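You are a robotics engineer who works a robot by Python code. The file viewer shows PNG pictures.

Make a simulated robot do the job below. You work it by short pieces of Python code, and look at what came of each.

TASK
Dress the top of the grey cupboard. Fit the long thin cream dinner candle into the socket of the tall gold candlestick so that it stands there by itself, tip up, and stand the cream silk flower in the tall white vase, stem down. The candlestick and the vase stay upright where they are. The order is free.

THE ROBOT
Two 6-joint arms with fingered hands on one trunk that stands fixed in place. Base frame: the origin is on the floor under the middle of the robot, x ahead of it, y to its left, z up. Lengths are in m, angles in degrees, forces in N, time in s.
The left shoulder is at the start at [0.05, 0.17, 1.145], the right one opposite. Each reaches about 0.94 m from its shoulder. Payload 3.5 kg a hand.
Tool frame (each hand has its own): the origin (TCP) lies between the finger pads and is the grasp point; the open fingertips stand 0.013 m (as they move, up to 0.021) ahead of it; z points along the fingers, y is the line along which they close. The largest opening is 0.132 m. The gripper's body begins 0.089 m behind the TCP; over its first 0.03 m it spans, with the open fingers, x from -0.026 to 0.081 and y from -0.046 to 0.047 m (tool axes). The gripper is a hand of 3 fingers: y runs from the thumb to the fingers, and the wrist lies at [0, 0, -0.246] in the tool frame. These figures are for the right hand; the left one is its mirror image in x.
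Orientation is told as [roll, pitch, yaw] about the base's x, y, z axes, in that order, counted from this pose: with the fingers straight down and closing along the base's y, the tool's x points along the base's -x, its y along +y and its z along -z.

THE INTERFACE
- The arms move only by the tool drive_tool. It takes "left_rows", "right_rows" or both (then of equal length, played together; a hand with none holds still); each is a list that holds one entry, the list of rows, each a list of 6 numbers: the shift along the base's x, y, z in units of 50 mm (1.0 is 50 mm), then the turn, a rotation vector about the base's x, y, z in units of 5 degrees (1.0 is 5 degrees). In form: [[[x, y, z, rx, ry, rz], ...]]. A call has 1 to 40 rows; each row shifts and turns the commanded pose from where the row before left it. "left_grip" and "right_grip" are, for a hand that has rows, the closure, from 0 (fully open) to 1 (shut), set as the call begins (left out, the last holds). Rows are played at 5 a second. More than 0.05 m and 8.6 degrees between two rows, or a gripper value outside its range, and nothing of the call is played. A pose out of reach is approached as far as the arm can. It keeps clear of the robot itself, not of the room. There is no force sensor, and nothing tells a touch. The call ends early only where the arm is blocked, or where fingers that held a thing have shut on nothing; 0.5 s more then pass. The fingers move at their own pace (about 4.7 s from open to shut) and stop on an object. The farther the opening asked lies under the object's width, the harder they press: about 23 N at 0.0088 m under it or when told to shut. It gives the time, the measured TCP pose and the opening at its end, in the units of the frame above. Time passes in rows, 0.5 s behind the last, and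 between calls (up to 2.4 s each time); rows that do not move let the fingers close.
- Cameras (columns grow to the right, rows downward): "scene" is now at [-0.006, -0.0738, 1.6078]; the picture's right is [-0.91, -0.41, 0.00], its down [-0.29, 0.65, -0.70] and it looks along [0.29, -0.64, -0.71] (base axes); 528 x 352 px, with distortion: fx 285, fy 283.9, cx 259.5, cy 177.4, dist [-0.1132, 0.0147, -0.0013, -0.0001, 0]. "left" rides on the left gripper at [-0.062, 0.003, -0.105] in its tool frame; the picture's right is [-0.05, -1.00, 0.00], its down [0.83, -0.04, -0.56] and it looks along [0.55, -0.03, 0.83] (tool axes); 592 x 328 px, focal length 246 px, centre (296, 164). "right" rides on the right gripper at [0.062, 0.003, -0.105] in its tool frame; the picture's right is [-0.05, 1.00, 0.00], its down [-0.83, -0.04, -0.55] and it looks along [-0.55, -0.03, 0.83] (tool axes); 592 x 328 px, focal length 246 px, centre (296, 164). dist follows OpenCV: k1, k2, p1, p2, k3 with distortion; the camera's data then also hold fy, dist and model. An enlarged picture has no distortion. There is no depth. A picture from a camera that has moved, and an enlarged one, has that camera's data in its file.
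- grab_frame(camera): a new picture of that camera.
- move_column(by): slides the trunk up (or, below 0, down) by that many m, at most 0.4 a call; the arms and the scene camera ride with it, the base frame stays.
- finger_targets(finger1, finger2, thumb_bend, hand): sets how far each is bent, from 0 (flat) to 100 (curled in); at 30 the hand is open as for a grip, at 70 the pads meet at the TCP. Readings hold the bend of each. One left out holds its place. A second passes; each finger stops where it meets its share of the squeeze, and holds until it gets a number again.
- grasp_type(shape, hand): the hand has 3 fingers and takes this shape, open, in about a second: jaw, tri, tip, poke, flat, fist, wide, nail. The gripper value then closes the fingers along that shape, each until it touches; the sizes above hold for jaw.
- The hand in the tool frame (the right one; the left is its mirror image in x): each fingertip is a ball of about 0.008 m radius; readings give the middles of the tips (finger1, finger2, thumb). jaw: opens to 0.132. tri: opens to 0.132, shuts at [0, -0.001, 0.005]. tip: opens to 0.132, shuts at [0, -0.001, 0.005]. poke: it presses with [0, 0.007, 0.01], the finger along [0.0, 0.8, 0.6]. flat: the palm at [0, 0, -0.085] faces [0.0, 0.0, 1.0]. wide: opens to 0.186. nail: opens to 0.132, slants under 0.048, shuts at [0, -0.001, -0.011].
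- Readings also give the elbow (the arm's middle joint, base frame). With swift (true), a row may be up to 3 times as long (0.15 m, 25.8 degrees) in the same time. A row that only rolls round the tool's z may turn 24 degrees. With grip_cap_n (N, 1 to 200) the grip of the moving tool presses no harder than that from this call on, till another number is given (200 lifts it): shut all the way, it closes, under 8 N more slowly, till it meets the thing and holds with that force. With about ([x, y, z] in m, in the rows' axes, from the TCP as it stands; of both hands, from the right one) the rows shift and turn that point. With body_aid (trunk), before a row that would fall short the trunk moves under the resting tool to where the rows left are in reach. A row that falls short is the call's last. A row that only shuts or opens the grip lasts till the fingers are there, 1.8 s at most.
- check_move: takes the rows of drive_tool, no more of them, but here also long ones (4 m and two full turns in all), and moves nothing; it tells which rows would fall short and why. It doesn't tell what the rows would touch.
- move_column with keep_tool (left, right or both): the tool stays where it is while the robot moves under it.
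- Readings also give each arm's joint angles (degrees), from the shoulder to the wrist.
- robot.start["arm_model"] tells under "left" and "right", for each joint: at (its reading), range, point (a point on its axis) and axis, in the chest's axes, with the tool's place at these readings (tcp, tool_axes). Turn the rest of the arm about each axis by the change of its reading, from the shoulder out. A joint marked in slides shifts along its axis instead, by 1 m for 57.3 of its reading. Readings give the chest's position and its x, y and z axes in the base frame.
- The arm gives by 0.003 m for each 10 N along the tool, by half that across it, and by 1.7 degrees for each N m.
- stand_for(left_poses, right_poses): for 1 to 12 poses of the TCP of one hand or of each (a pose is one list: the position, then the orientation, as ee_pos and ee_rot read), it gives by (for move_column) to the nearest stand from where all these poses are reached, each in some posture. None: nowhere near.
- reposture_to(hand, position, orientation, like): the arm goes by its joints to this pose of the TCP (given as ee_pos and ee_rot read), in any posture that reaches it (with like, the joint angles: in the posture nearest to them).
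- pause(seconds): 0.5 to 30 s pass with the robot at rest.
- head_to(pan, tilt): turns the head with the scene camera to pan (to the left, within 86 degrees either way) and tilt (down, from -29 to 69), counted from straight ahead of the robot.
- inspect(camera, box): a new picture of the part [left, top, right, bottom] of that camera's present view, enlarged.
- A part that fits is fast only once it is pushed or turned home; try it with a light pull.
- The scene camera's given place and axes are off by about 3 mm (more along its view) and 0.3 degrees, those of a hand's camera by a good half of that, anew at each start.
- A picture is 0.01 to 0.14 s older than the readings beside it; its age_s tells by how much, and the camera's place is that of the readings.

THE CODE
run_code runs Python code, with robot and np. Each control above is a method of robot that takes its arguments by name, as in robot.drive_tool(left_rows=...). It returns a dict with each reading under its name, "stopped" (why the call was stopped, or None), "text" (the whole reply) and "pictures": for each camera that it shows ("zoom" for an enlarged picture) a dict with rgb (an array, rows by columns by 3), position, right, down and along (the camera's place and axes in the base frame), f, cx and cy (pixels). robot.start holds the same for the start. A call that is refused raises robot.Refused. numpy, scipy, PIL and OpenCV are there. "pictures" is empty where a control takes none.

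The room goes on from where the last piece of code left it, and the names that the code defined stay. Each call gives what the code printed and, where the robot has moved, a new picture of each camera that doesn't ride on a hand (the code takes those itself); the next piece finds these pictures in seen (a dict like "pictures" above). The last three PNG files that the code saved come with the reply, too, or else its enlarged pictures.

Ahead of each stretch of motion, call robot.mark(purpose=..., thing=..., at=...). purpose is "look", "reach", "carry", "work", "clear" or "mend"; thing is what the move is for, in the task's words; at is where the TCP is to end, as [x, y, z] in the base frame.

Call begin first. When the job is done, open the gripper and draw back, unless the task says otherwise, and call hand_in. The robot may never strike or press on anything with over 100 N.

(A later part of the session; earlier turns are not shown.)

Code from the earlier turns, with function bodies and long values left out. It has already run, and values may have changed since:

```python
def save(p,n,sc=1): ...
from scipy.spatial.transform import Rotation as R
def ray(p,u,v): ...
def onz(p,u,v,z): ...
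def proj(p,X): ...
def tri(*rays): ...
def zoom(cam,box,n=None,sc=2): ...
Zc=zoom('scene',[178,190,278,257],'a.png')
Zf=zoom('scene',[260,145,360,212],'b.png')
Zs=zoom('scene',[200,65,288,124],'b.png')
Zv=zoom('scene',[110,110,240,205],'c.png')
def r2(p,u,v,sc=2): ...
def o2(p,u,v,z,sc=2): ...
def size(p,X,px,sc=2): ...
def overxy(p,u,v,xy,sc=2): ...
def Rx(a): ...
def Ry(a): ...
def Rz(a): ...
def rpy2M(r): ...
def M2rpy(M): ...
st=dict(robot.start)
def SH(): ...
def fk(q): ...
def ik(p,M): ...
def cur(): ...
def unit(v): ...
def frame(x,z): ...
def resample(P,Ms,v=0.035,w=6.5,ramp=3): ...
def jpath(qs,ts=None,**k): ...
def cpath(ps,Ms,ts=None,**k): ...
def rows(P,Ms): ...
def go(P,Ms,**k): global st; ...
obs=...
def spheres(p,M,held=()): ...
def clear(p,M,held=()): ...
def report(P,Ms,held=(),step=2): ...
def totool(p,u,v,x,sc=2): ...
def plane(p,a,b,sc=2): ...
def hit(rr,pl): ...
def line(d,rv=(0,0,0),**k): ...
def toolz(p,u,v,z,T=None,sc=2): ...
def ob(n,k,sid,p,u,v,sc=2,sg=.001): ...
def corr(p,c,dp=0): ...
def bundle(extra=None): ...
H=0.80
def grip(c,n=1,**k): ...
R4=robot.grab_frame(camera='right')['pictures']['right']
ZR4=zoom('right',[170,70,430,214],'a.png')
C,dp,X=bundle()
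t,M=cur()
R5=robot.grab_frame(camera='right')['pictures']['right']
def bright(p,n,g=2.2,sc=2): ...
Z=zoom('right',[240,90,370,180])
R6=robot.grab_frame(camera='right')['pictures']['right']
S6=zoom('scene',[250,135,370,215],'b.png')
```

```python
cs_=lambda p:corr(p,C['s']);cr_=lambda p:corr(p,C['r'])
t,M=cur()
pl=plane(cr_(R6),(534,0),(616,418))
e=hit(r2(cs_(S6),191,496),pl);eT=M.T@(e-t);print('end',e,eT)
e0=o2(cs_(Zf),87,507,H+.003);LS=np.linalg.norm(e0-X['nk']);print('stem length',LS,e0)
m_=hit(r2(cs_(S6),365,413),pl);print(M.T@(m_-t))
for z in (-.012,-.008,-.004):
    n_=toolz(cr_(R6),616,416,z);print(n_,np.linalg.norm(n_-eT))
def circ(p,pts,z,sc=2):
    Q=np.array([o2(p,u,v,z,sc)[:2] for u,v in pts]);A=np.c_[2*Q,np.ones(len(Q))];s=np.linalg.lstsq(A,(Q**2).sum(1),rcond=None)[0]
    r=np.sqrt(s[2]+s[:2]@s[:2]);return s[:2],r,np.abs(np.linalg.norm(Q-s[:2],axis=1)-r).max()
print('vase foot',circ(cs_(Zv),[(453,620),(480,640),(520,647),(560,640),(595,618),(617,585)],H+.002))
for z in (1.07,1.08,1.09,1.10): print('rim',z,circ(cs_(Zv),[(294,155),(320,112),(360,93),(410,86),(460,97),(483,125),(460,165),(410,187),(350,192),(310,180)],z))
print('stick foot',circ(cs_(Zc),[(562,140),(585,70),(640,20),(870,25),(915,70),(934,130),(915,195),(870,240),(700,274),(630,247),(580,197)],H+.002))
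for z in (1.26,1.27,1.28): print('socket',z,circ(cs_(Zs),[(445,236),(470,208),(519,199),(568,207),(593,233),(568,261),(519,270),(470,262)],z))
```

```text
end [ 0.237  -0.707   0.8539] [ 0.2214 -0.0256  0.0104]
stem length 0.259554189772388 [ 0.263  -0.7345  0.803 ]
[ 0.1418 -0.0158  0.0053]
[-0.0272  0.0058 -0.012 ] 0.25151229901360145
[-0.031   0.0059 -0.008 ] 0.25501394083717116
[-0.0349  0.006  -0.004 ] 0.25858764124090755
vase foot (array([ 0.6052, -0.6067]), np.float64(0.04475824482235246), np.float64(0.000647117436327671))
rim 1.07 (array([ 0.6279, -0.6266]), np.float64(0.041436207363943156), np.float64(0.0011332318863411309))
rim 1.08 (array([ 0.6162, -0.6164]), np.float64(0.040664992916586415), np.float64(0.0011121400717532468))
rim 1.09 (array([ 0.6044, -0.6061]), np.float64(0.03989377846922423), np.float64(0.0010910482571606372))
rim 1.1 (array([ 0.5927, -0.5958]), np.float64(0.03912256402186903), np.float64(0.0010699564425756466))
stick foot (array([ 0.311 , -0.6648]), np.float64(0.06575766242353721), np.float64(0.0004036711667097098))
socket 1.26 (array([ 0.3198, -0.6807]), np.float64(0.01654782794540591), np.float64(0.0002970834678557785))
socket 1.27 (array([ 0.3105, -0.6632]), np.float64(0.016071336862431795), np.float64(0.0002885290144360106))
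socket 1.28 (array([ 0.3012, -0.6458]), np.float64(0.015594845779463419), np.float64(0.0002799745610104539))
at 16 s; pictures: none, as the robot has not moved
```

```python
CS=np.array([.311,-.6645]);VS=np.array([.605,-.607])
obs.update({'pole':(CS,.016,H,1.27),'foot':(CS,.067,H,H+.01),'vase':(VS,.072,H,1.02),'neck':(VS,.045,1.0,1.09)})
nT=np.array([-.034,.006,-.005]);sT=unit(eT-nT)
held=[(nT+(eT-nT)*k,.004) for k in np.linspace(0,1,14)]+[(nT-sT*.02,.05)]
def upright(sT,head):
    return frame([0,0,-1],[np.cos(np.radians(head)),np.sin(np.radians(head)),0])@frame(sT,[0,0,1]).T
Mv=upright(sT,-72);pv=np.r_[VS,1.089+.05]-Mv@eT
qv=ik(pv,Mv);print(pv,qv,ik(pv-[0,0,.24],Mv))
P,Ms=jpath([ik(*cur()),[85,110,.50,-5,-100,-42],[64,123,.44,-12,-115,-38],[36,122,.48,-45,-90,-22],qv],ts=[0,1,1.8,2.7,3.8],v=.032,w=6)
report(P,Ms,held)
print([(p+m@eT).round(2) for p,m in zip(P[::3],Ms[::3])])
```

```text
[ 0.6042 -0.6103  1.362 ] [ 23.2304 113.9124   0.5696 -66.8394 -54.7397 -25.5981] [ 23.2304  88.9988   0.5208 -86.3353 -48.7872   5.389 ]
0 [ 0.087 -0.866  0.899] [   7.   -8. -140.] [ 86.17  89.52   0.65  -2.23 -78.79 -36.76] ('foot', np.float64(0.044))
2 [ 0.086 -0.852  0.918] [   7.   -8. -139.] [ 86.16  91.24   0.64  -2.26 -80.49 -37.55] ('foot', np.float64(0.06))
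4 [ 0.083 -0.816  0.961] [   7.   -9. -137.] [ 86.08  95.36   0.6   -2.49 -84.63 -39.22] ('pole', np.float64(0.066))
6 [ 0.08  -0.77   1.005] [   6.   -9. -136.] [ 85.87 100.33   0.56  -3.08 -89.71 -40.74] ('pole', np.float64(0.092))
8 [ 0.076 -0.722  1.046] [   5.  -10. -135.] [ 85.48 105.66   0.53  -4.03 -95.3  -41.73] ('pole', np.float64(0.128))
10 [ 0.075 -0.671  1.085] [   4.  -10. -134.] [  84.5   111.48    0.49   -5.36 -101.64  -41.95] ('pole', np.float64(0.146))
12 [ 0.106 -0.624  1.115] [   3.  -11. -131.] [  79.41  116.74    0.47   -6.92 -107.67  -41.17] ('pole', np.float64(0.124))
14 [ 0.146 -0.58   1.136] [   2.  -11. -126.] [  71.85  121.07    0.45   -9.04 -112.72  -39.79] ('pole', np.float64(0.098))
16 [ 0.199 -0.55   1.148] [   0.  -15. -121.] [  60.78  122.98    0.44  -14.12 -114.37  -36.75] ('pole', np.float64(0.079))
18 [ 0.247 -0.567  1.17 ] [   4.  -26. -122.] [  50.82  122.78    0.45  -24.54 -107.78  -30.59] ('pole', np.float64(0.032))
20 [ 0.289 -0.586  1.2  ] [  11.  -37. -125.] [  43.73  122.51    0.46  -33.79 -100.53  -25.69] ('pole', np.float64(-0.009))
22 [ 0.334 -0.601  1.238] [  21.  -46. -128.] [ 37.82 122.17   0.47 -42.27 -92.89 -22.39] ('pole', np.float64(-0.026))
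24 [ 0.384 -0.611  1.277] [  29.  -54. -129.] [ 33.16 121.5    0.49 -49.26 -84.97 -22.01] ('pole', np.float64(0.027))
26 [ 0.438 -0.614  1.31 ] [  38.  -62. -130.] [ 29.22 120.15   0.51 -55.17 -77.26 -22.2 ] ('pole', np.float64(0.092))
28 [ 0.496 -0.612  1.336] [  46.  -69. -131.] [ 26.08 118.29   0.53 -60.18 -69.53 -22.77] ('neck', np.float64(0.051))
30 [ 0.557 -0.61   1.354] [  55.  -77. -133.] [ 23.93 115.97   0.55 -64.34 -61.42 -23.99] ('neck', np.float64(0.039))
32 [ 0.596 -0.61   1.361] [  62.  -81. -135.] [ 23.28 114.28   0.57 -66.47 -55.9  -25.28] ('neck', np.float64(0.044))
33 [ 0.604 -0.61   1.362] [  64.  -82. -136.] [ 23.23 113.91   0.57 -66.84 -54.74 -25.6 ] ('neck', np.float64(0.045))
[array([ 0.24, -0.71,  0.85]), array([ 0.23, -0.67,  0.89]), array([ 0.22, -0.6 ,  0.96]), array([ 0.21, -0.53,  1.01]), array([ 0.23, -0.45,  1.06]), array([ 0.27, -0.37,  1.09]), array([ 0.33, -0.39,  1.06]), array([ 0.39, -0.46,  1.06]), array([ 0.44, -0.51,  1.08]), array([ 0.5 , -0.55,  1.11]), array([ 0.57, -0.59,  1.13]), array([ 0.6 , -0.61,  1.14])]
at 16 s; pictures: none, as the robot has not moved
```

```python
Mv=upright(sT,-66);pv=np.r_[VS,1.089+.05]-Mv@eT;qv=ik(pv,Mv)
P,Ms=jpath([ik(*cur()),[83,109,.50,-3,-100,-42],[62,120,.44,-4,-112,-46],[37,121,.46,-16,-100,-48],[27,119,.51,-38,-74,-39],qv],ts=[0,1.1,1.9,2.7,3.4,4.1],v=.03,w=6)
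report(P,Ms,held)
print([(p+m@eT).round(2) for p,m in zip(P[::3],Ms[::3])])
print(robot.check_move(right_rows=[rows(P,Ms)[:40]])['text'])
```

```text
0 [ 0.087 -0.866  0.899] [   7.   -8. -140.] [ 86.17  89.52   0.65  -2.23 -78.79 -36.76] ('foot', np.float64(0.044))
2 [ 0.086 -0.852  0.916] [   7.   -8. -139.] [ 86.15  91.07   0.64  -2.27 -80.48 -37.12] ('foot', np.float64(0.059))
4 [ 0.085 -0.817  0.954] [   7.   -8. -138.] [ 85.96  94.79   0.61  -2.36 -84.52 -38.02] ('pole', np.float64(0.06))
6 [ 0.087 -0.775  0.995] [   6.   -8. -137.] [ 85.44  99.22   0.57  -2.52 -89.35 -39.17] ('pole', np.float64(0.079))
8 [ 0.092 -0.729  1.032] [   6.   -8. -135.] [ 84.51 103.91   0.53  -2.72 -94.45 -40.46] ('pole', np.float64(0.112))
10 [ 0.099 -0.681  1.065] [   5.   -8. -132.] [ 83.03 108.92   0.5   -3.   -99.91 -41.97] ('pole', np.float64(0.126))
12 [ 0.128 -0.637  1.091] [   4.   -8. -127.] [  78.89  113.34    0.47   -3.22 -104.87  -43.36] ('pole', np.float64(0.103))
14 [ 0.167 -0.596  1.108] [   4.   -8. -120.] [  72.79  116.8     0.46   -3.43 -108.79  -44.5 ] ('pole', np.float64(0.075))
16 [ 0.21  -0.558  1.12 ] [   3.   -8. -112.] [  65.43  119.43    0.44   -3.77 -111.58  -45.57] ('pole', np.float64(0.059))
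18 [ 0.263 -0.533  1.127] [   3.  -10. -103.] [  56.78  120.35    0.44   -5.02 -111.25  -46.57] ('pole', np.float64(0.028))
20 [ 0.319 -0.519  1.137] [  4. -15. -94.] [  47.67  120.76    0.45   -8.64 -107.7   -47.41] ('pole', np.float64(0.029))
22 [ 0.375 -0.512  1.154] [  4. -22. -87.] [  39.22  120.98    0.46  -13.96 -102.14  -47.95] ('pole', np.float64(0.063))
24 [ 0.425 -0.523  1.181] [  6. -33. -85.] [ 33.19 120.76   0.47 -21.19 -94.11 -46.71] ('pole', np.float64(0.095))
26 [ 0.469 -0.544  1.215] [ 10. -43. -87.] [ 29.58 120.08   0.49 -28.59 -85.22 -43.34] ('pole', np.float64(0.122))
28 [ 0.507 -0.566  1.254] [ 16. -54. -91.] [ 27.29 119.22   0.51 -36.23 -76.07 -39.73] ('neck', np.float64(0.119))
30 [ 0.54  -0.589  1.296] [ 25. -65. -98.] [ 26.2  118.02   0.52 -44.6  -66.39 -36.45] ('neck', np.float64(0.068))
32 [ 0.576 -0.604  1.336] [  39.  -75. -109.] [ 25.46 116.27   0.54 -53.49 -56.29 -33.11] ('neck', np.float64(0.023))
34 [ 0.6   -0.61   1.358] [  58.  -81. -125.] [ 25.27 114.94   0.55 -59.25 -49.81 -31.02] ('neck', np.float64(0.041))
35 [ 0.605 -0.61   1.362] [  64.  -82. -130.] [ 25.26 114.66   0.55 -60.42 -48.51 -30.59] ('neck', np.float64(0.045))
[array([ 0.24, -0.71,  0.85]), array([ 0.23, -0.68,  0.89]), array([ 0.23, -0.61,  0.95]), array([ 0.23, -0.53,  1.01]), array([ 0.24, -0.45,  1.05]), array([ 0.26, -0.37,  1.07]), array([ 0.29, -0.32,  1.08]), array([ 0.32, -0.31,  1.06]), array([ 0.38, -0.35,  1.05]), array([ 0.46, -0.42,  1.06]), array([ 0.53, -0.51,  1.09]), array([ 0.59, -0.59,  1.13])]
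every row is in reach
right fingertips at the last pose, as now bent (base frame): [[0.619, -0.609, 1.35], [0.607, -0.615, 1.372], [0.598, -0.618, 1.359]]
at 16 s; pictures: scene
```

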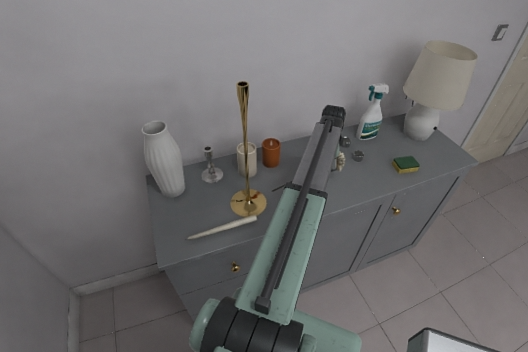

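```python
P,Ms=jpath([ik(*cur()),[84,109,.50,-2,-102,-42],[62,121,.44,-1,-120,-46],[38,123,.46,-10,-111,-50],[27,122,.52,-36,-79,-40],qv],ts=[0,1.1,1.9,2.7,3.4,4.1],v=.03,w=6)
cl=[clear(p,m,held) for p,m in zip(P,Ms)];print(len(P),[(c[0],float(c[1])) for c in cl])
assert min(c[1] for c in cl)>.04 and len(P)<=41
go(P,Ms)
R7=robot.grab_frame(camera='right')['pictures']['right'];bright(R7,'r.png',1.2)
S7=zoom('scene',[20,0,275,170],'b.png')
```

```text
38 [('foot', 0.044), ('foot', 0.048), ('foot', 0.059), ('pole', 0.058), ('pole', 0.06), ('pole', 0.068), ('pole', 0.081), ('pole', 0.098), ('pole', 0.115), ('pole', 0.129), ('pole', 0.132), ('pole', 0.13), ('pole', 0.115), ('pole', 0.101), ('pole', 0.091), ('pole', 0.087), ('pole', 0.088), ('pole', 0.077), ('pole', 0.067), ('pole', 0.06), ('pole', 0.061), ('pole', 0.07), ('pole', 0.084), ('pole', 0.098), ('pole', 0.104), ('pole', 0.109), ('pole', 0.115), ('pole', 0.123), ('pole', 0.132), ('pole', 0.144), ('neck', 0.131), ('neck', 0.105), ('neck', 0.074), ('neck', 0.047), ('neck', 0.037), ('neck', 0.042), ('neck', 0.044), ('neck', 0.045)]
Traceback (most recent call last):
  File "code23", line 4, in <module>
    assert min(c[1] for c in cl)>.04 and len(P)<=41
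           ^^^^^^^^^^^^^^^^^^^^^^^^^^^^^^^^^^^^^^^^
AssertionError
at 16 s; pictures: none, as the robot has not moved
```

```python
go(P,Ms)
R7=robot.grab_frame(camera='right')['pictures']['right'];bright(R7,'r.png',1.2)
S7=zoom('scene',[20,0,275,170],'b.png')
```

```text
stopped None t 20.6 [0.1746, -0.5646, 1.1078] [1.0, -2.3, -118.6] w 0.0004 [[0.0121, 0.0114, 0.0051], [-0.0112, 0.0022, 0.0034], [-0.0006, -0.0081, 0.0027]] [71.8, 117.5, 0.0, 1.9, -1.0, -115.2, -43.7] [0.0004, -0.0011, 1.1451]
 err [-429.9676   45.807  -254.2407] [ 86.0096   1.2769 -36.3471]
at 21 s; pictures: scene, r.png, b.png
```

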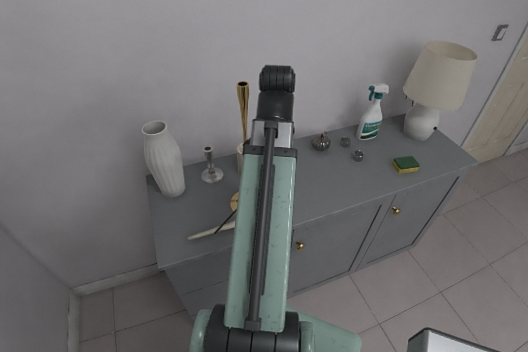

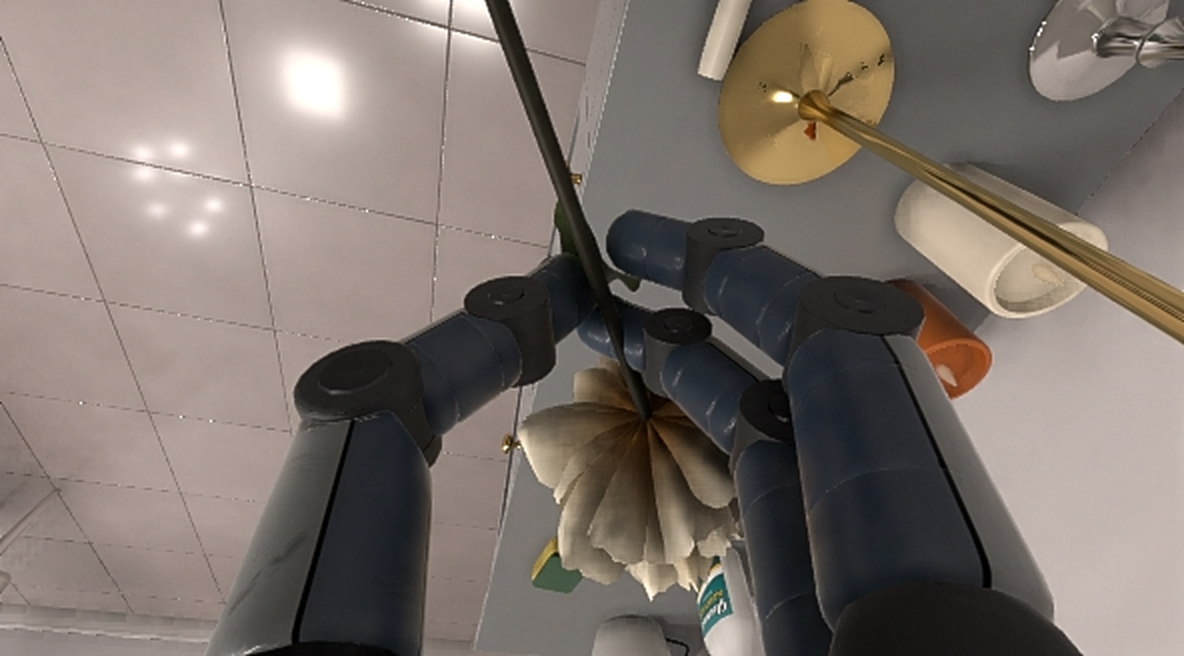

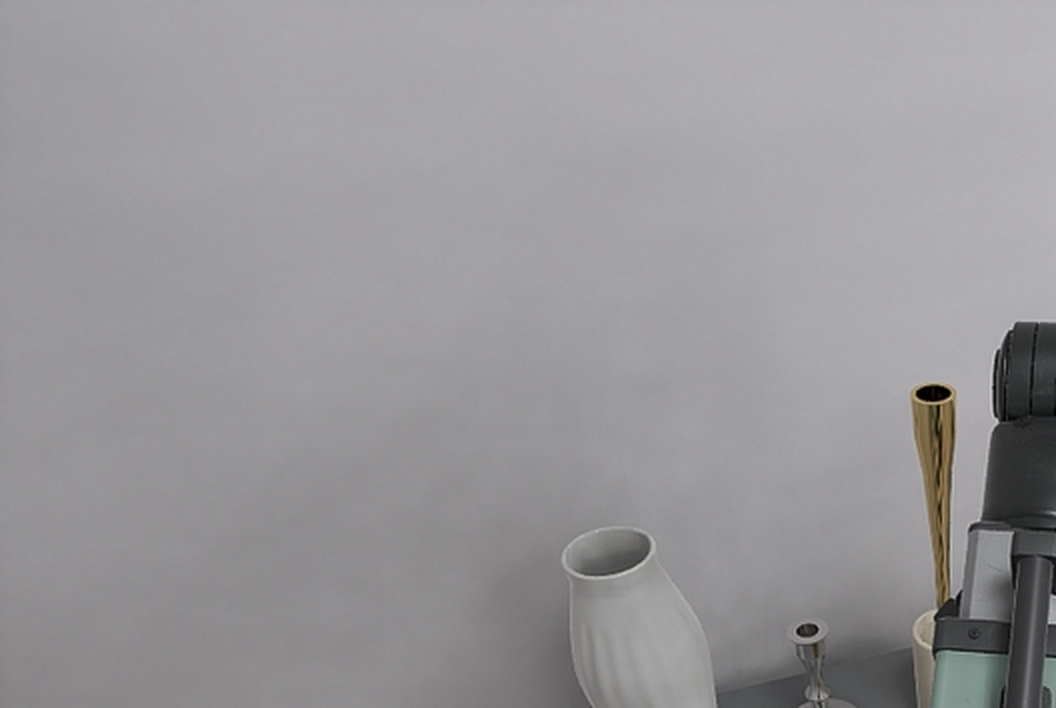

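```python
print(st['text'])
Z=zoom('right',[240,90,370,180]);bright(Z,'a.png',2.2)
S7=zoom('scene',[190,180,280,240],'b.png')
ZR7=zoom('right',[330,0,510,100],'c.png')
```

```text
time_s: 20.6
left_ee_pos: [0.6827, 0.1705, 1.1052]
left_ee_rot: [0.1, 0.0, 0.0]
left_width: 0.1321
left_shape: jaw
left_bend: [30.0, 30.0, 30.0]
left_fingertips: [[-0.0119, 0.0746, 0.0051], [0.0122, 0.0743, 0.0051], [0.0002, -0.0747, 0.0039]]
left_joint angles: [0.0, 108.1, 0.0, 14.1, 0.0, -108.1, 90.0]
left_elbow: [0.5858, 0.1694, 1.3238]
right_ee_pos: [0.1746, -0.5646, 1.1078]
right_ee_rot: [1.0, -2.3, -118.6]
right_width: 0.0004
right_shape: jaw
right_bend: [69.0, 72.0, 70.0]
right_fingertips: [[0.0121, 0.0114, 0.0051], [-0.0112, 0.0022, 0.0034], [-0.0006, -0.0081, 0.0027]]
right_joint angles: [71.8, 117.5, 0.0, 1.9, -1.0, -115.2, -43.7]
right_elbow: [0.1508, -0.4682, 1.3083]
right hand out of reach, approached as far as the arm can: row 16 (row 16: joint 5 at its end (1 is at the shoulder); short by 0.03 m and 4.0 degrees)
right joints allow a turn about the tool's z of: [210.0, -120.0]
trunk travel left (down, up): [-0.63, 0.08]
chest position: [0.0004, -0.0011, 1.1451]
chest axes: [[1.0, 0.0, 0.0001], [0.0, 1.0, 0.0005], [-0.0001, -0.0005, 1.0]]
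head pan, tilt: [-65.7, 45.4]
at 21 s; pictures: a.png, b.png, c.png
```

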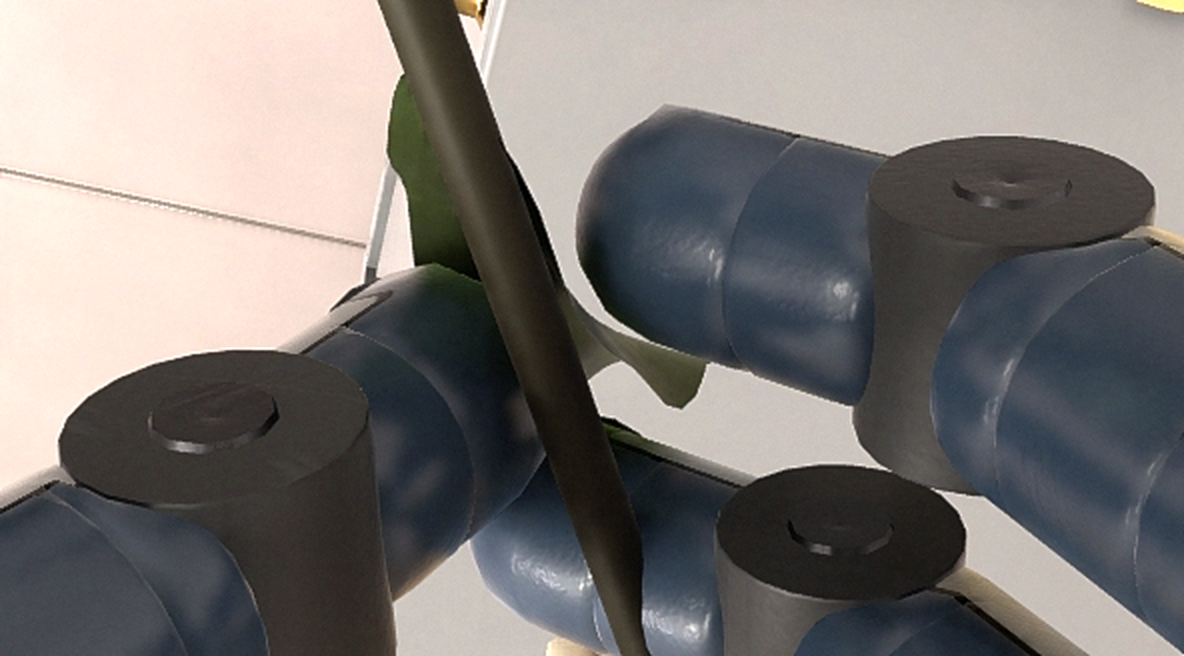

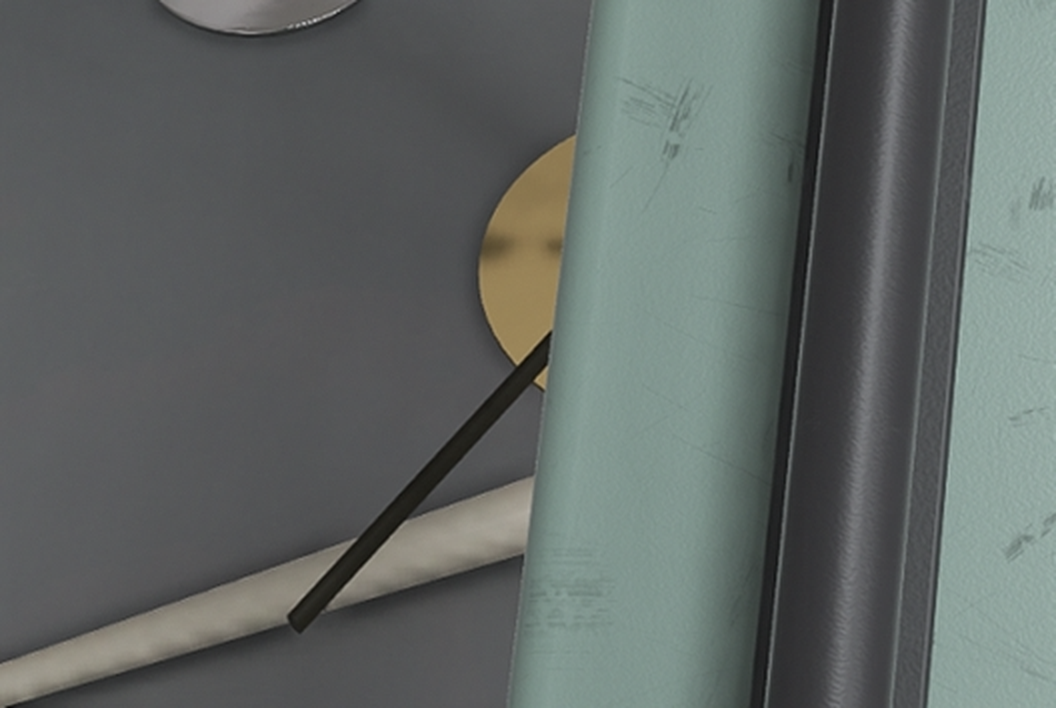

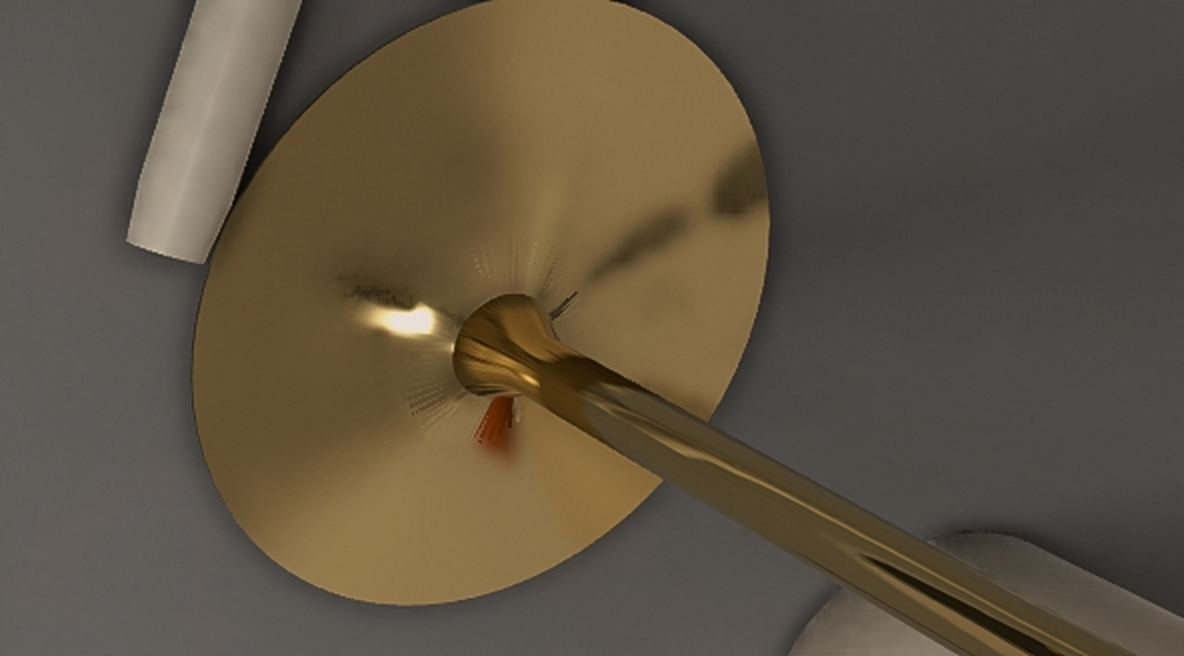

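```python
t,M=cur()
print(robot.check_move(right_rows=[[[0]*6]])['text']);print([t+M@f for f in st['right_fingertips']])
pl=plane(cr_(R7),(497,0),(645,412))
e=hit(r2(cs_(S7),294,626),pl);eT=M.T@(e-t);print('end',e,eT)
for z in (-.008,-.004,0):
    n_=toolz(cr_(R7),645,412,z);print(n_,np.linalg.norm(n_-eT))
nT=toolz(cr_(R7),645,412,-.003);sT=unit(eT-nT);print(sT)
held=[(nT+(eT-nT)*k,.004) for k in np.linspace(0,1,14)]+[(nT-sT*.02,.05)]
print('stick foot',circ(cr_(ZR7),[(192,380),(225,225),(330,80),(700,35),(769,220),(740,370),(560,560),(410,605),(240,520)],H+.002))
Mv=upright(sT,-62);pv=np.r_[VS,1.089+.055]-Mv@eT;qv=ik(pv,Mv);print(pv,qv)
P,Ms=jpath([ik(*cur()),[56,117,.432,-1,-113,-54],[38,121,.45,-10,-109,-52],[27,122,.52,-34,-78,-36],qv],ts=[0,.7,1.4,2.1,2.8],v=.03,w=6)
report(P,Ms,held)
print(robot.check_move(right_rows=[rows(P,Ms)[:40]])['text'])
```

```text
every row is in reach
right fingertips at the last pose, as now bent (base frame): [[0.188, -0.56, 1.104], [0.168, -0.577, 1.106], [0.165, -0.562, 1.106]]
[array([ 0.1904, -0.5597,  1.1024]), array([ 0.1712, -0.5756,  1.1049]), array([ 0.1672, -0.5614,  1.105 ])]
end [ 0.2282 -0.3482  1.0864] [ 0.2164 -0.0568  0.0118]
[-0.0285  0.0117 -0.008 ] 0.25506502170205303
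[-0.0323  0.012  -0.004 ] 0.2585438216632282
[-0.0361  0.0124  0.    ] 0.2620932174060418
[ 0.9624 -0.2656  0.057 ]
stick foot (array([ 0.3111, -0.6644]), np.float64(0.06615291238474608), np.float64(0.0009410087309154741))
[ 0.6029 -0.6092  1.368 ] [ 26.814  115.7147   0.5444 -54.8313 -44.7296 -27.0374]
0 [ 0.175 -0.565  1.108] [   1.   -2. -119.] [  71.83  117.28    0.45   -1.09 -114.97  -43.73] ('pole', np.float64(0.083))
2 [ 0.188 -0.556  1.105] [   1.   -2. -114.] [  69.72  117.18    0.45   -1.06 -114.81  -45.99] ('pole', np.float64(0.074))
4 [ 0.22  -0.535  1.099] [   1.   -3. -104.] [  64.34  117.04    0.44   -1.01 -114.22  -50.8 ] ('pole', np.float64(0.048))
6 [ 0.268 -0.508  1.097] [  2.  -4. -93.] [  56.51  117.      0.43   -1.   -113.08  -53.99] ('pole', np.float64(0.041))
8 [ 0.319 -0.484  1.111] [  2.  -7. -85.] [  47.43  118.56    0.44   -3.44 -111.7   -53.53] ('pole', np.float64(0.067))
10 [ 0.368 -0.471  1.14 ] [  1. -15. -80.] [  38.06  120.99    0.45   -9.94 -109.03  -52.02] ('pole', np.float64(0.103))
12 [ 0.414 -0.49   1.169] [  3. -25. -82.] [  32.94  121.52    0.47  -16.86 -101.85  -47.92] ('pole', np.float64(0.116))
14 [ 0.455 -0.514  1.203] [  8. -34. -86.] [ 29.93 121.78   0.49 -22.86 -93.88 -43.49] ('neck', np.float64(0.127))
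16 [ 0.491 -0.538  1.242] [ 16. -43. -92.] [ 27.83 121.94   0.51 -28.77 -85.54 -39.23] ('pole', np.float64(0.151))
18 [ 0.518 -0.564  1.287] [  26.  -52. -101.] [ 26.98 121.98   0.52 -35.1  -76.41 -35.44] ('neck', np.float64(0.127))
20 [ 0.543 -0.59   1.328] [  40.  -61. -112.] [ 26.89 120.89   0.53 -42.13 -65.85 -31.98] ('neck', np.float64(0.071))
22 [ 0.576 -0.607  1.357] [  59.  -69. -126.] [ 26.83 118.28   0.54 -49.5  -53.96 -28.82] ('neck', np.float64(0.042))
24 [ 0.598 -0.609  1.367] [  74.  -73. -138.] [ 26.81 116.16   0.54 -53.97 -46.26 -27.29] ('neck', np.float64(0.049))
25 [ 0.603 -0.609  1.368] [  78.  -74. -140.] [ 26.81 115.71   0.54 -54.83 -44.73 -27.04] ('neck', np.float64(0.05))
every row is in reach
right fingertips at the last pose, as now bent (base frame): [[0.615, -0.607, 1.361], [0.602, -0.614, 1.381], [0.595, -0.616, 1.367]]
at 21 s; pictures: scene
```

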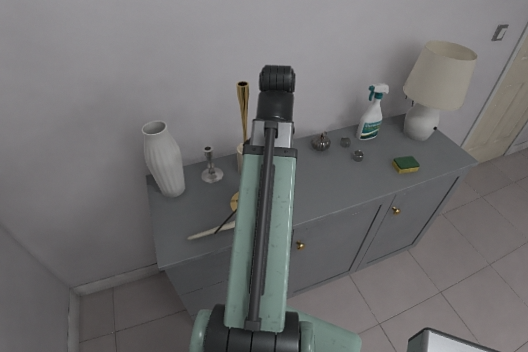

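```python
r=go(P,Ms)
print([l for l in r['text'].split('\n') if 'reach' in l or 'noth' in l])
R8=robot.grab_frame(camera='right')['pictures']['right'];bright(R8,'r.png',1.2)
S8=zoom('scene',[20,0,275,170],'b.png')
```

```text
stopped None t 26.3 [0.6002, -0.6091, 1.3706] [78.8, -74.5, -141.3] w 0.0012 [[0.0115, 0.0098, 0.0049], [-0.0122, 0.0011, 0.0032], [-0.0006, -0.0081, 0.0027]] [27.2, 116.1, 0.0, 7.1, -54.6, -44.4, -27.7] [0.0008, -0.0009, 1.1451]
 err [-2.7449  0.1065  2.6053] [-0.3536  0.0475 -0.0911]
[]
at 26 s; pictures: scene, r.png, b.png
```

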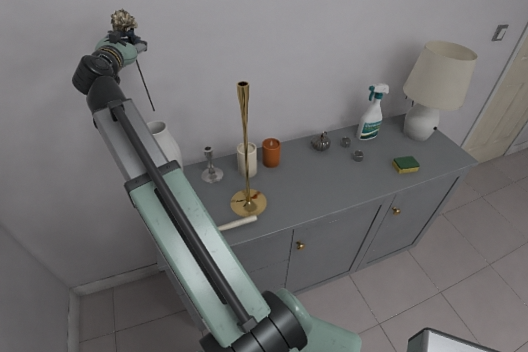

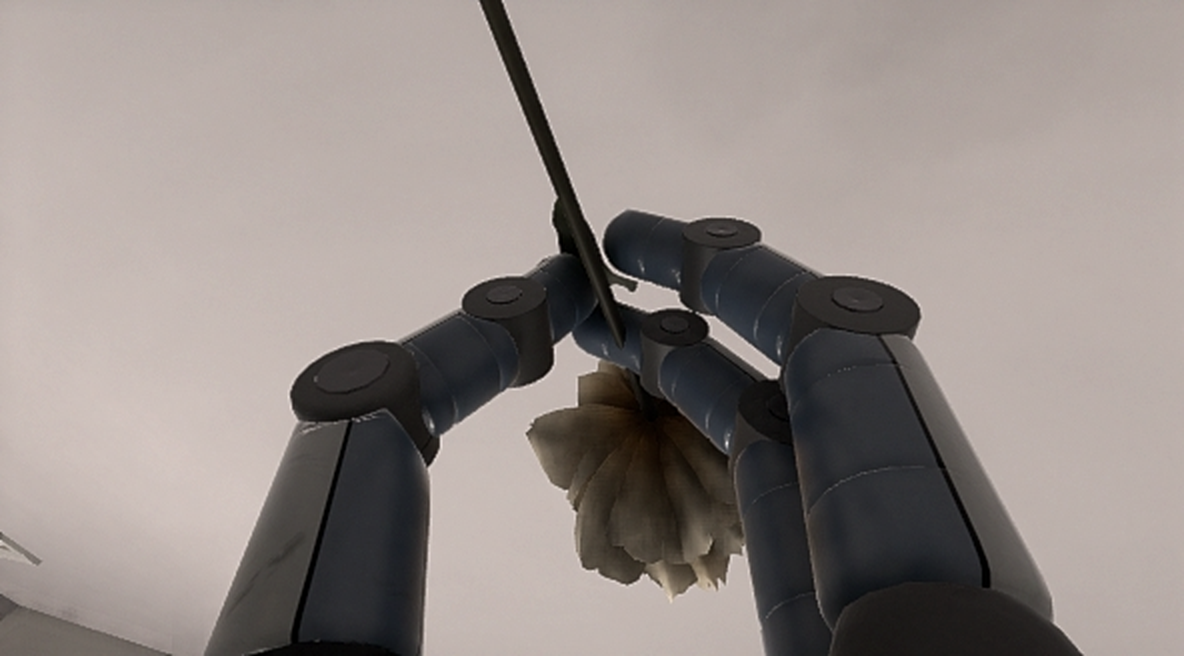

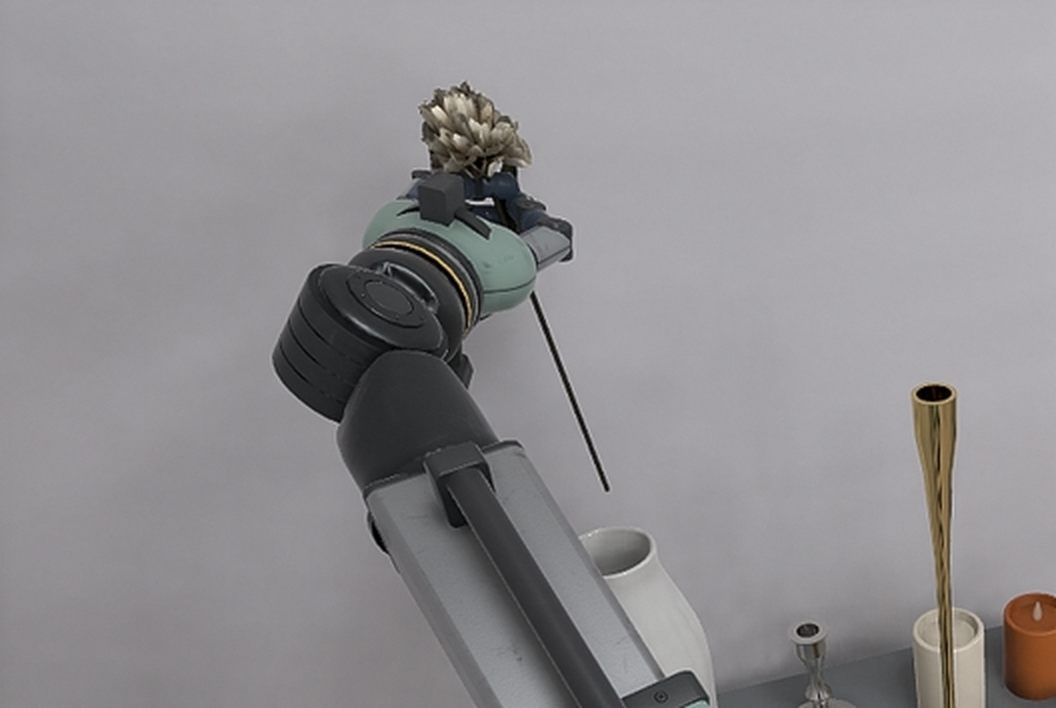

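```python
t,M=cur()
S8b=zoom('scene',[110,55,200,145],'b.png')
Z8=zoom('right',[200,0,400,220]);bright(Z8,'a.png',1.5)
pl=plane(cr_(R8),(491,0),(648,410))
o,d=r2(cs_(S8),607.5,490)
for s_ in np.arange(.88,.97,.01):
    e=o+d*s_;eT_=M.T@(e-t)
    out=[]
    for z in (-.004,0,.004,.008):
        n_=toolz(cr_(R8),648,410,z);out.append(round(np.linalg.norm(n_-eT_),4))
    print(e,eT_,'plane',round((e-pl[0])@pl[1],4),np.array(out))
```

```text
[ 0.5641 -0.5881  1.1719] [ 0.1875 -0.0739 -0.0251] plane 0.0249 [0.2379 0.242  0.2461 0.2502]
[ 0.5706 -0.5939  1.1669] [ 0.1926 -0.0722 -0.0167] plane 0.0206 [0.2415 0.2455 0.2494 0.2535]
[ 0.577  -0.5997  1.162 ] [ 0.1977 -0.0705 -0.0083] plane 0.0162 [0.2455 0.2493 0.2531 0.2571]
[ 0.5835 -0.6055  1.157 ] [ 0.2029 -0.0688  0.0001] plane 0.0119 [0.2498 0.2534 0.2572 0.261 ]
[ 0.5899 -0.6114  1.1521] [ 0.208  -0.0671  0.0085] plane 0.0075 [0.2544 0.2579 0.2615 0.2652]
[ 0.5964 -0.6172  1.1472] [ 0.2132 -0.0654  0.0169] plane 0.0032 [0.2593 0.2627 0.2662 0.2698]
[ 0.6028 -0.623   1.1422] [ 0.2183 -0.0637  0.0254] plane -0.0012 [0.2645 0.2678 0.2712 0.2746]
[ 0.6093 -0.6288  1.1373] [ 0.2235 -0.062   0.0338] plane -0.0056 [0.2699 0.2731 0.2764 0.2797]
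[ 0.6157 -0.6346  1.1323] [ 0.2286 -0.0604  0.0422] plane -0.0099 [0.2757 0.2787 0.2819 0.2851]
at 26 s; pictures: b.png, a.png
```

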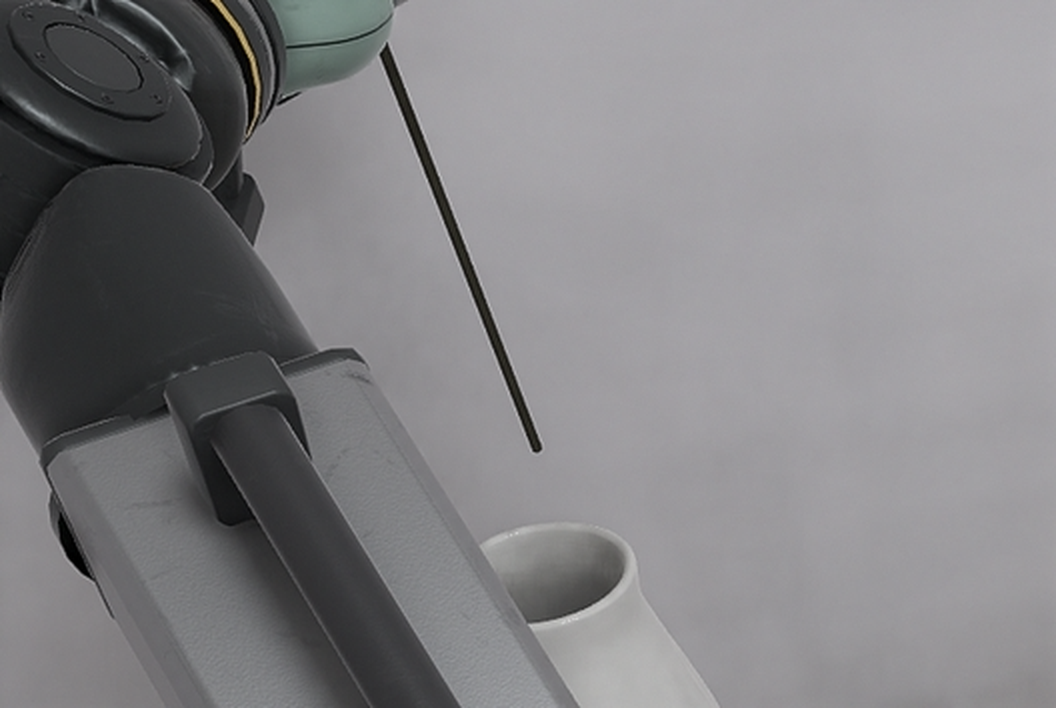

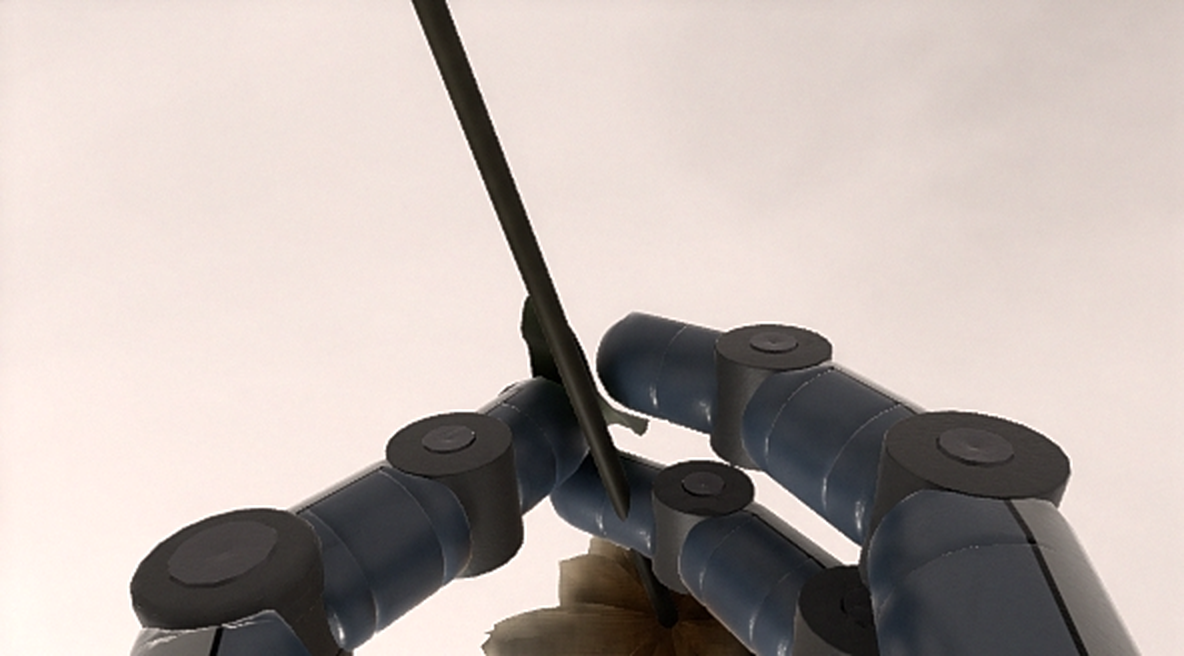

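```python
t,M=cur()
M2=R.from_rotvec(np.cross(unit([-.010,-.005,-.258]),[0,0,-1])).as_matrix()@M
P,Ms=cpath([t,t+[.003,.004,-.045],t+[.001,.007,-.225]],[M,M2,M2],ts=[0,1,5],v=.02,ramp=2)
print(ik(P[-1],Ms[-1]))
r=go(P,Ms)
R9=robot.grab_frame(camera='right')['pictures']['right'];bright(R9,'r.png',1.2)
S9=zoom('scene',[90,80,240,180],'b.png')
```

```text
[ 26.2055  91.4529   0.4855 -83.0286 -36.0234  11.2024]
stopped None t 29.6 [0.602, -0.6044, 1.1436] [79.8, -72.1, -142.2] w 0.0012 [[0.0115, 0.0098, 0.0049], [-0.0122, 0.0011, 0.0032], [-0.0006, -0.0081, 0.0027]] [26.4, 91.4, 0.0, 3.8, -82.7, -35.7, 10.9] [0.0008, -0.0009, 1.1451]
 err [ 0.8 -2.3 -2. ] [0.1496 0.1555 0.0624]
at 30 s; pictures: scene, r.png, b.png
```

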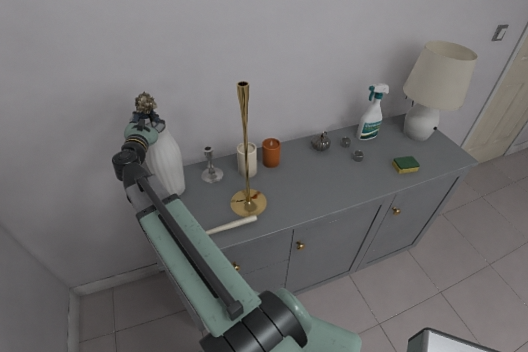

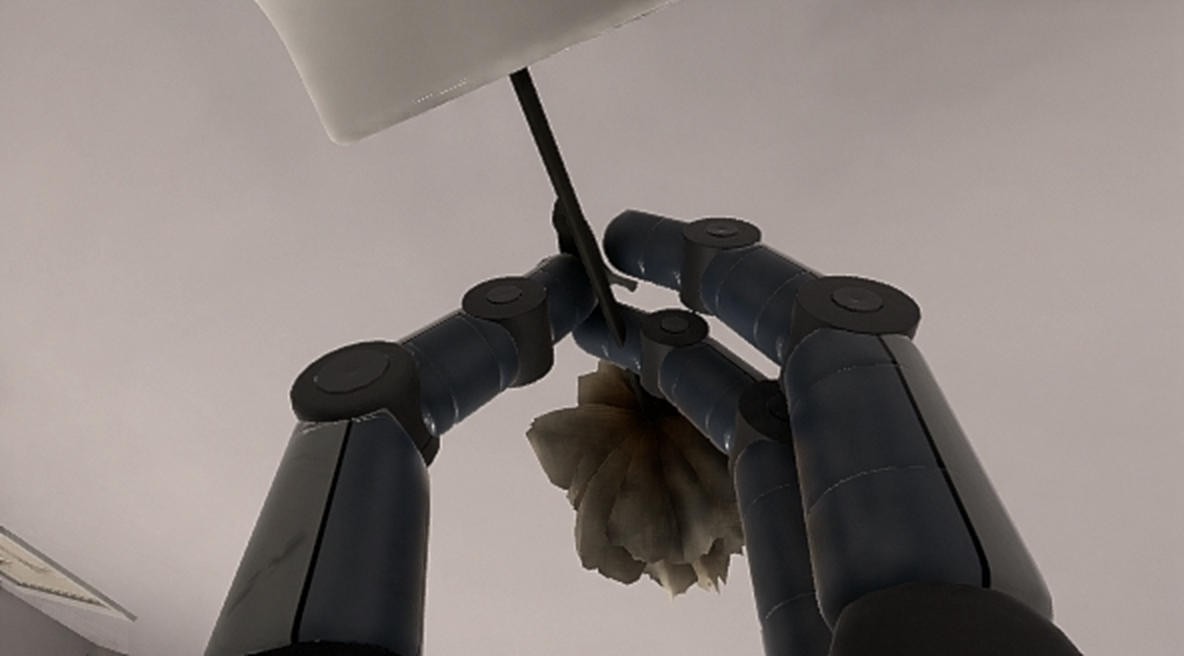

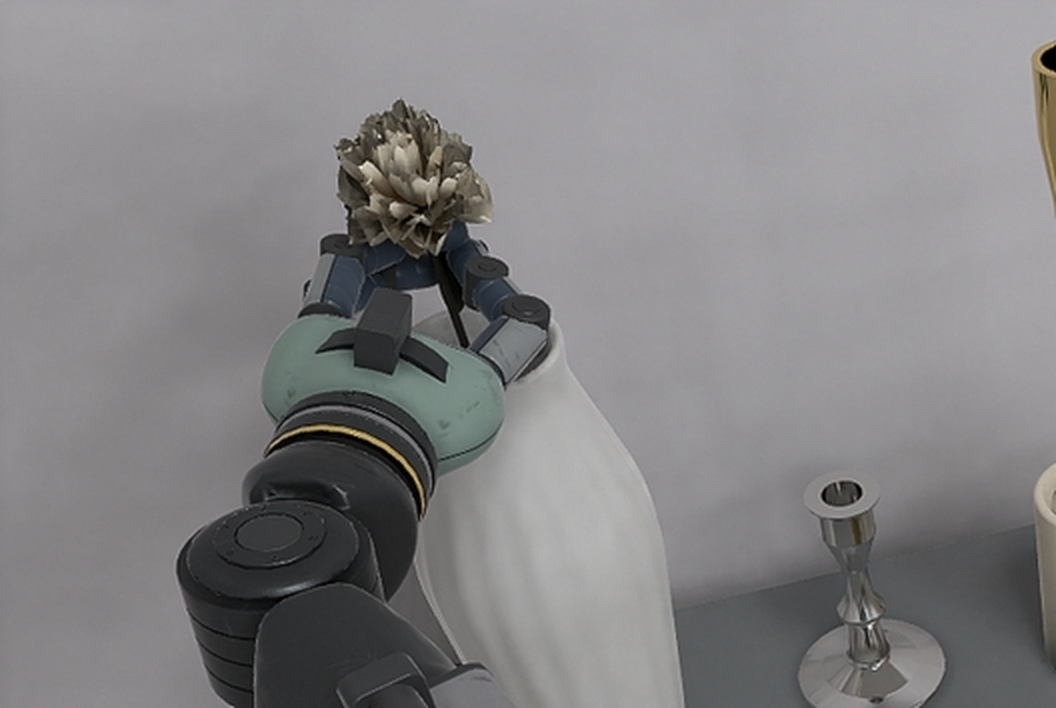

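```python
t,M=cur()
print(overxy(cr_(R9),520,68,VS-.04*M[:2,2]),overxy(cr_(R9),342,145,VS))
for c in [(.022,.012,0),(.023,.025,-.016),(.01,-.02,-.015),(.01,-.045,-.015),(.013,-.05,-.046)]: print(t+M@c)
r=go(*line(np.array([0,0,-.020])-.004*M[:,2],v=.012,ramp=1))
robot.mark(purpose='clear',thing='cream silk flower',at=(t-M[:,2]*.11).round(3).tolist())
r=grip(.72)
R10=robot.grab_frame(camera='right')['pictures']['right'];bright(R10,'r.png',1.2)
S10=zoom('scene',[90,80,240,180],'b.png')
```

```text
[ 0.5943 -0.5689  1.0912] [ 0.5696 -0.6068  1.091 ]
[ 0.6175 -0.595   1.1263]
[ 0.6213 -0.5751  1.1301]
[ 0.5804 -0.598   1.1289]
[ 0.5592 -0.6088  1.1213]
[ 0.5411 -0.5831  1.1186]
stopped None t 30.6 [0.6005, -0.5984, 1.1246] [79.7, -72.1, -142.1] w 0.0012 [[0.0115, 0.0098, 0.0049], [-0.0122, 0.0011, 0.0032], [-0.0006, -0.0081, 0.0027]] [26.1, 89.2, 0.0, 3.6, -85.7, -35.8, 14.8] [0.001, 0.0, 1.1451]
 err [0.3803 2.4762 0.7823] [0.0243 0.0189 0.0048]
stopped None t 31.8 [0.6007, -0.5987, 1.1246] [79.7, -72.0, -142.0] w 0.0382 [[0.0118, 0.0259, 0.005], [-0.0117, 0.0262, 0.0055], [-0.0006, -0.0277, 0.0039]] [26.1, 89.2, 0.0, 3.7, -85.7, -35.8, 14.7] [0.001, -0.0001, 1.1451]
 err [ 0.2 -0.3  0. ] [ 0.0615 -0.0789  0.1   ]
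at 32 s; pictures: scene, r.png, b.png
```

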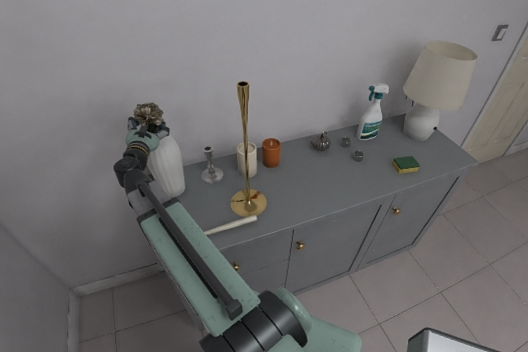

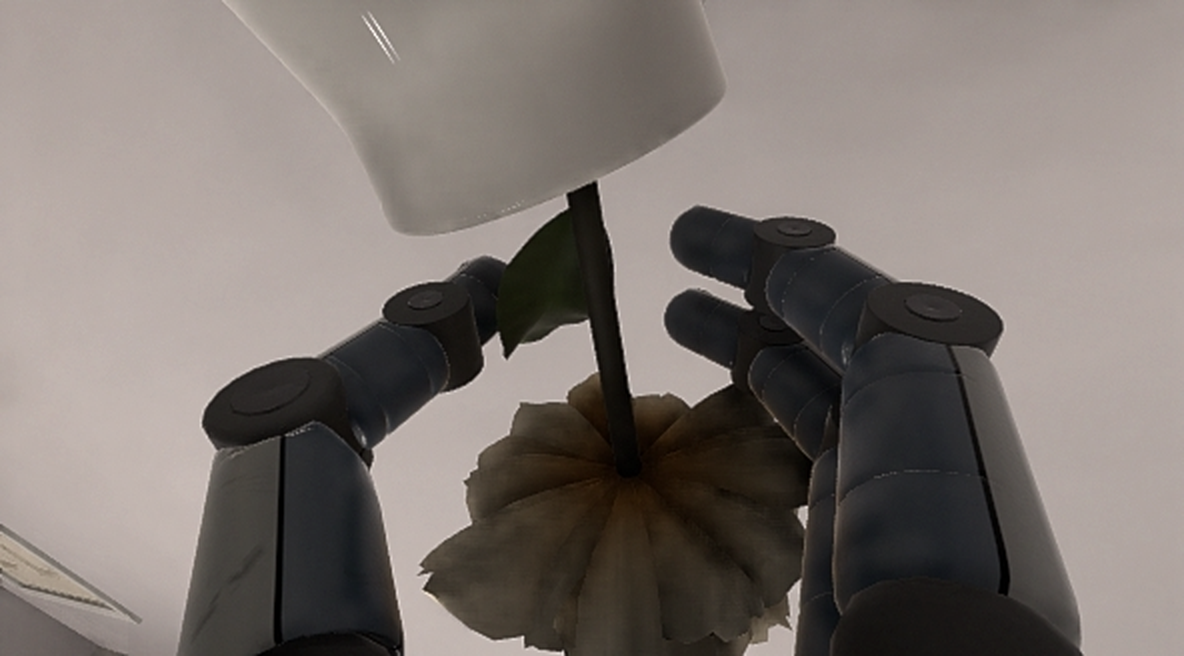

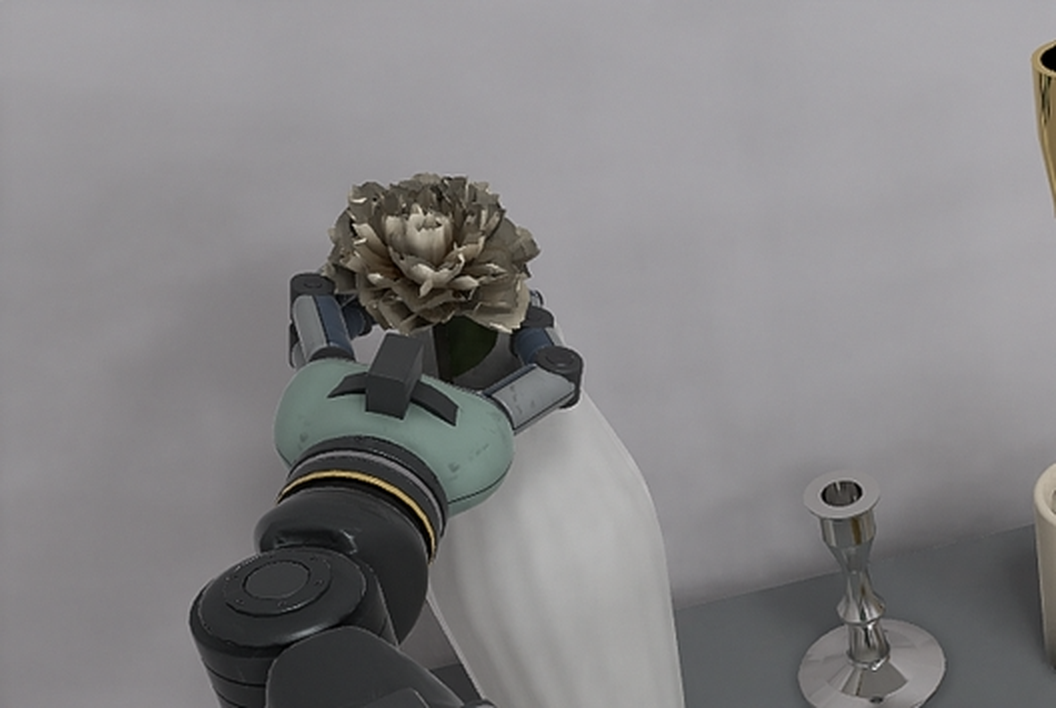

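```python
r=grip(.15,n=1)
R11=robot.grab_frame(camera='right')['pictures']['right'];bright(R11,'r.png',1.2)
S11=zoom('scene',[90,80,240,180],'b.png')
```

```text
stopped None t 33.3 [0.6007, -0.5986, 1.1247] [79.7, -72.0, -142.0] w 0.1109 [[0.0119, 0.0638, 0.0047], [-0.0125, 0.0641, 0.0046], [0.0001, -0.0663, 0.0036]] [26.1, 89.2, 0.0, 3.7, -85.7, -35.8, 14.7] [0.001, 0.0, 1.1451]
 err [0.  0.1 0.1] [0. 0. 0.]
at 33 s; pictures: scene, r.png, b.png
```

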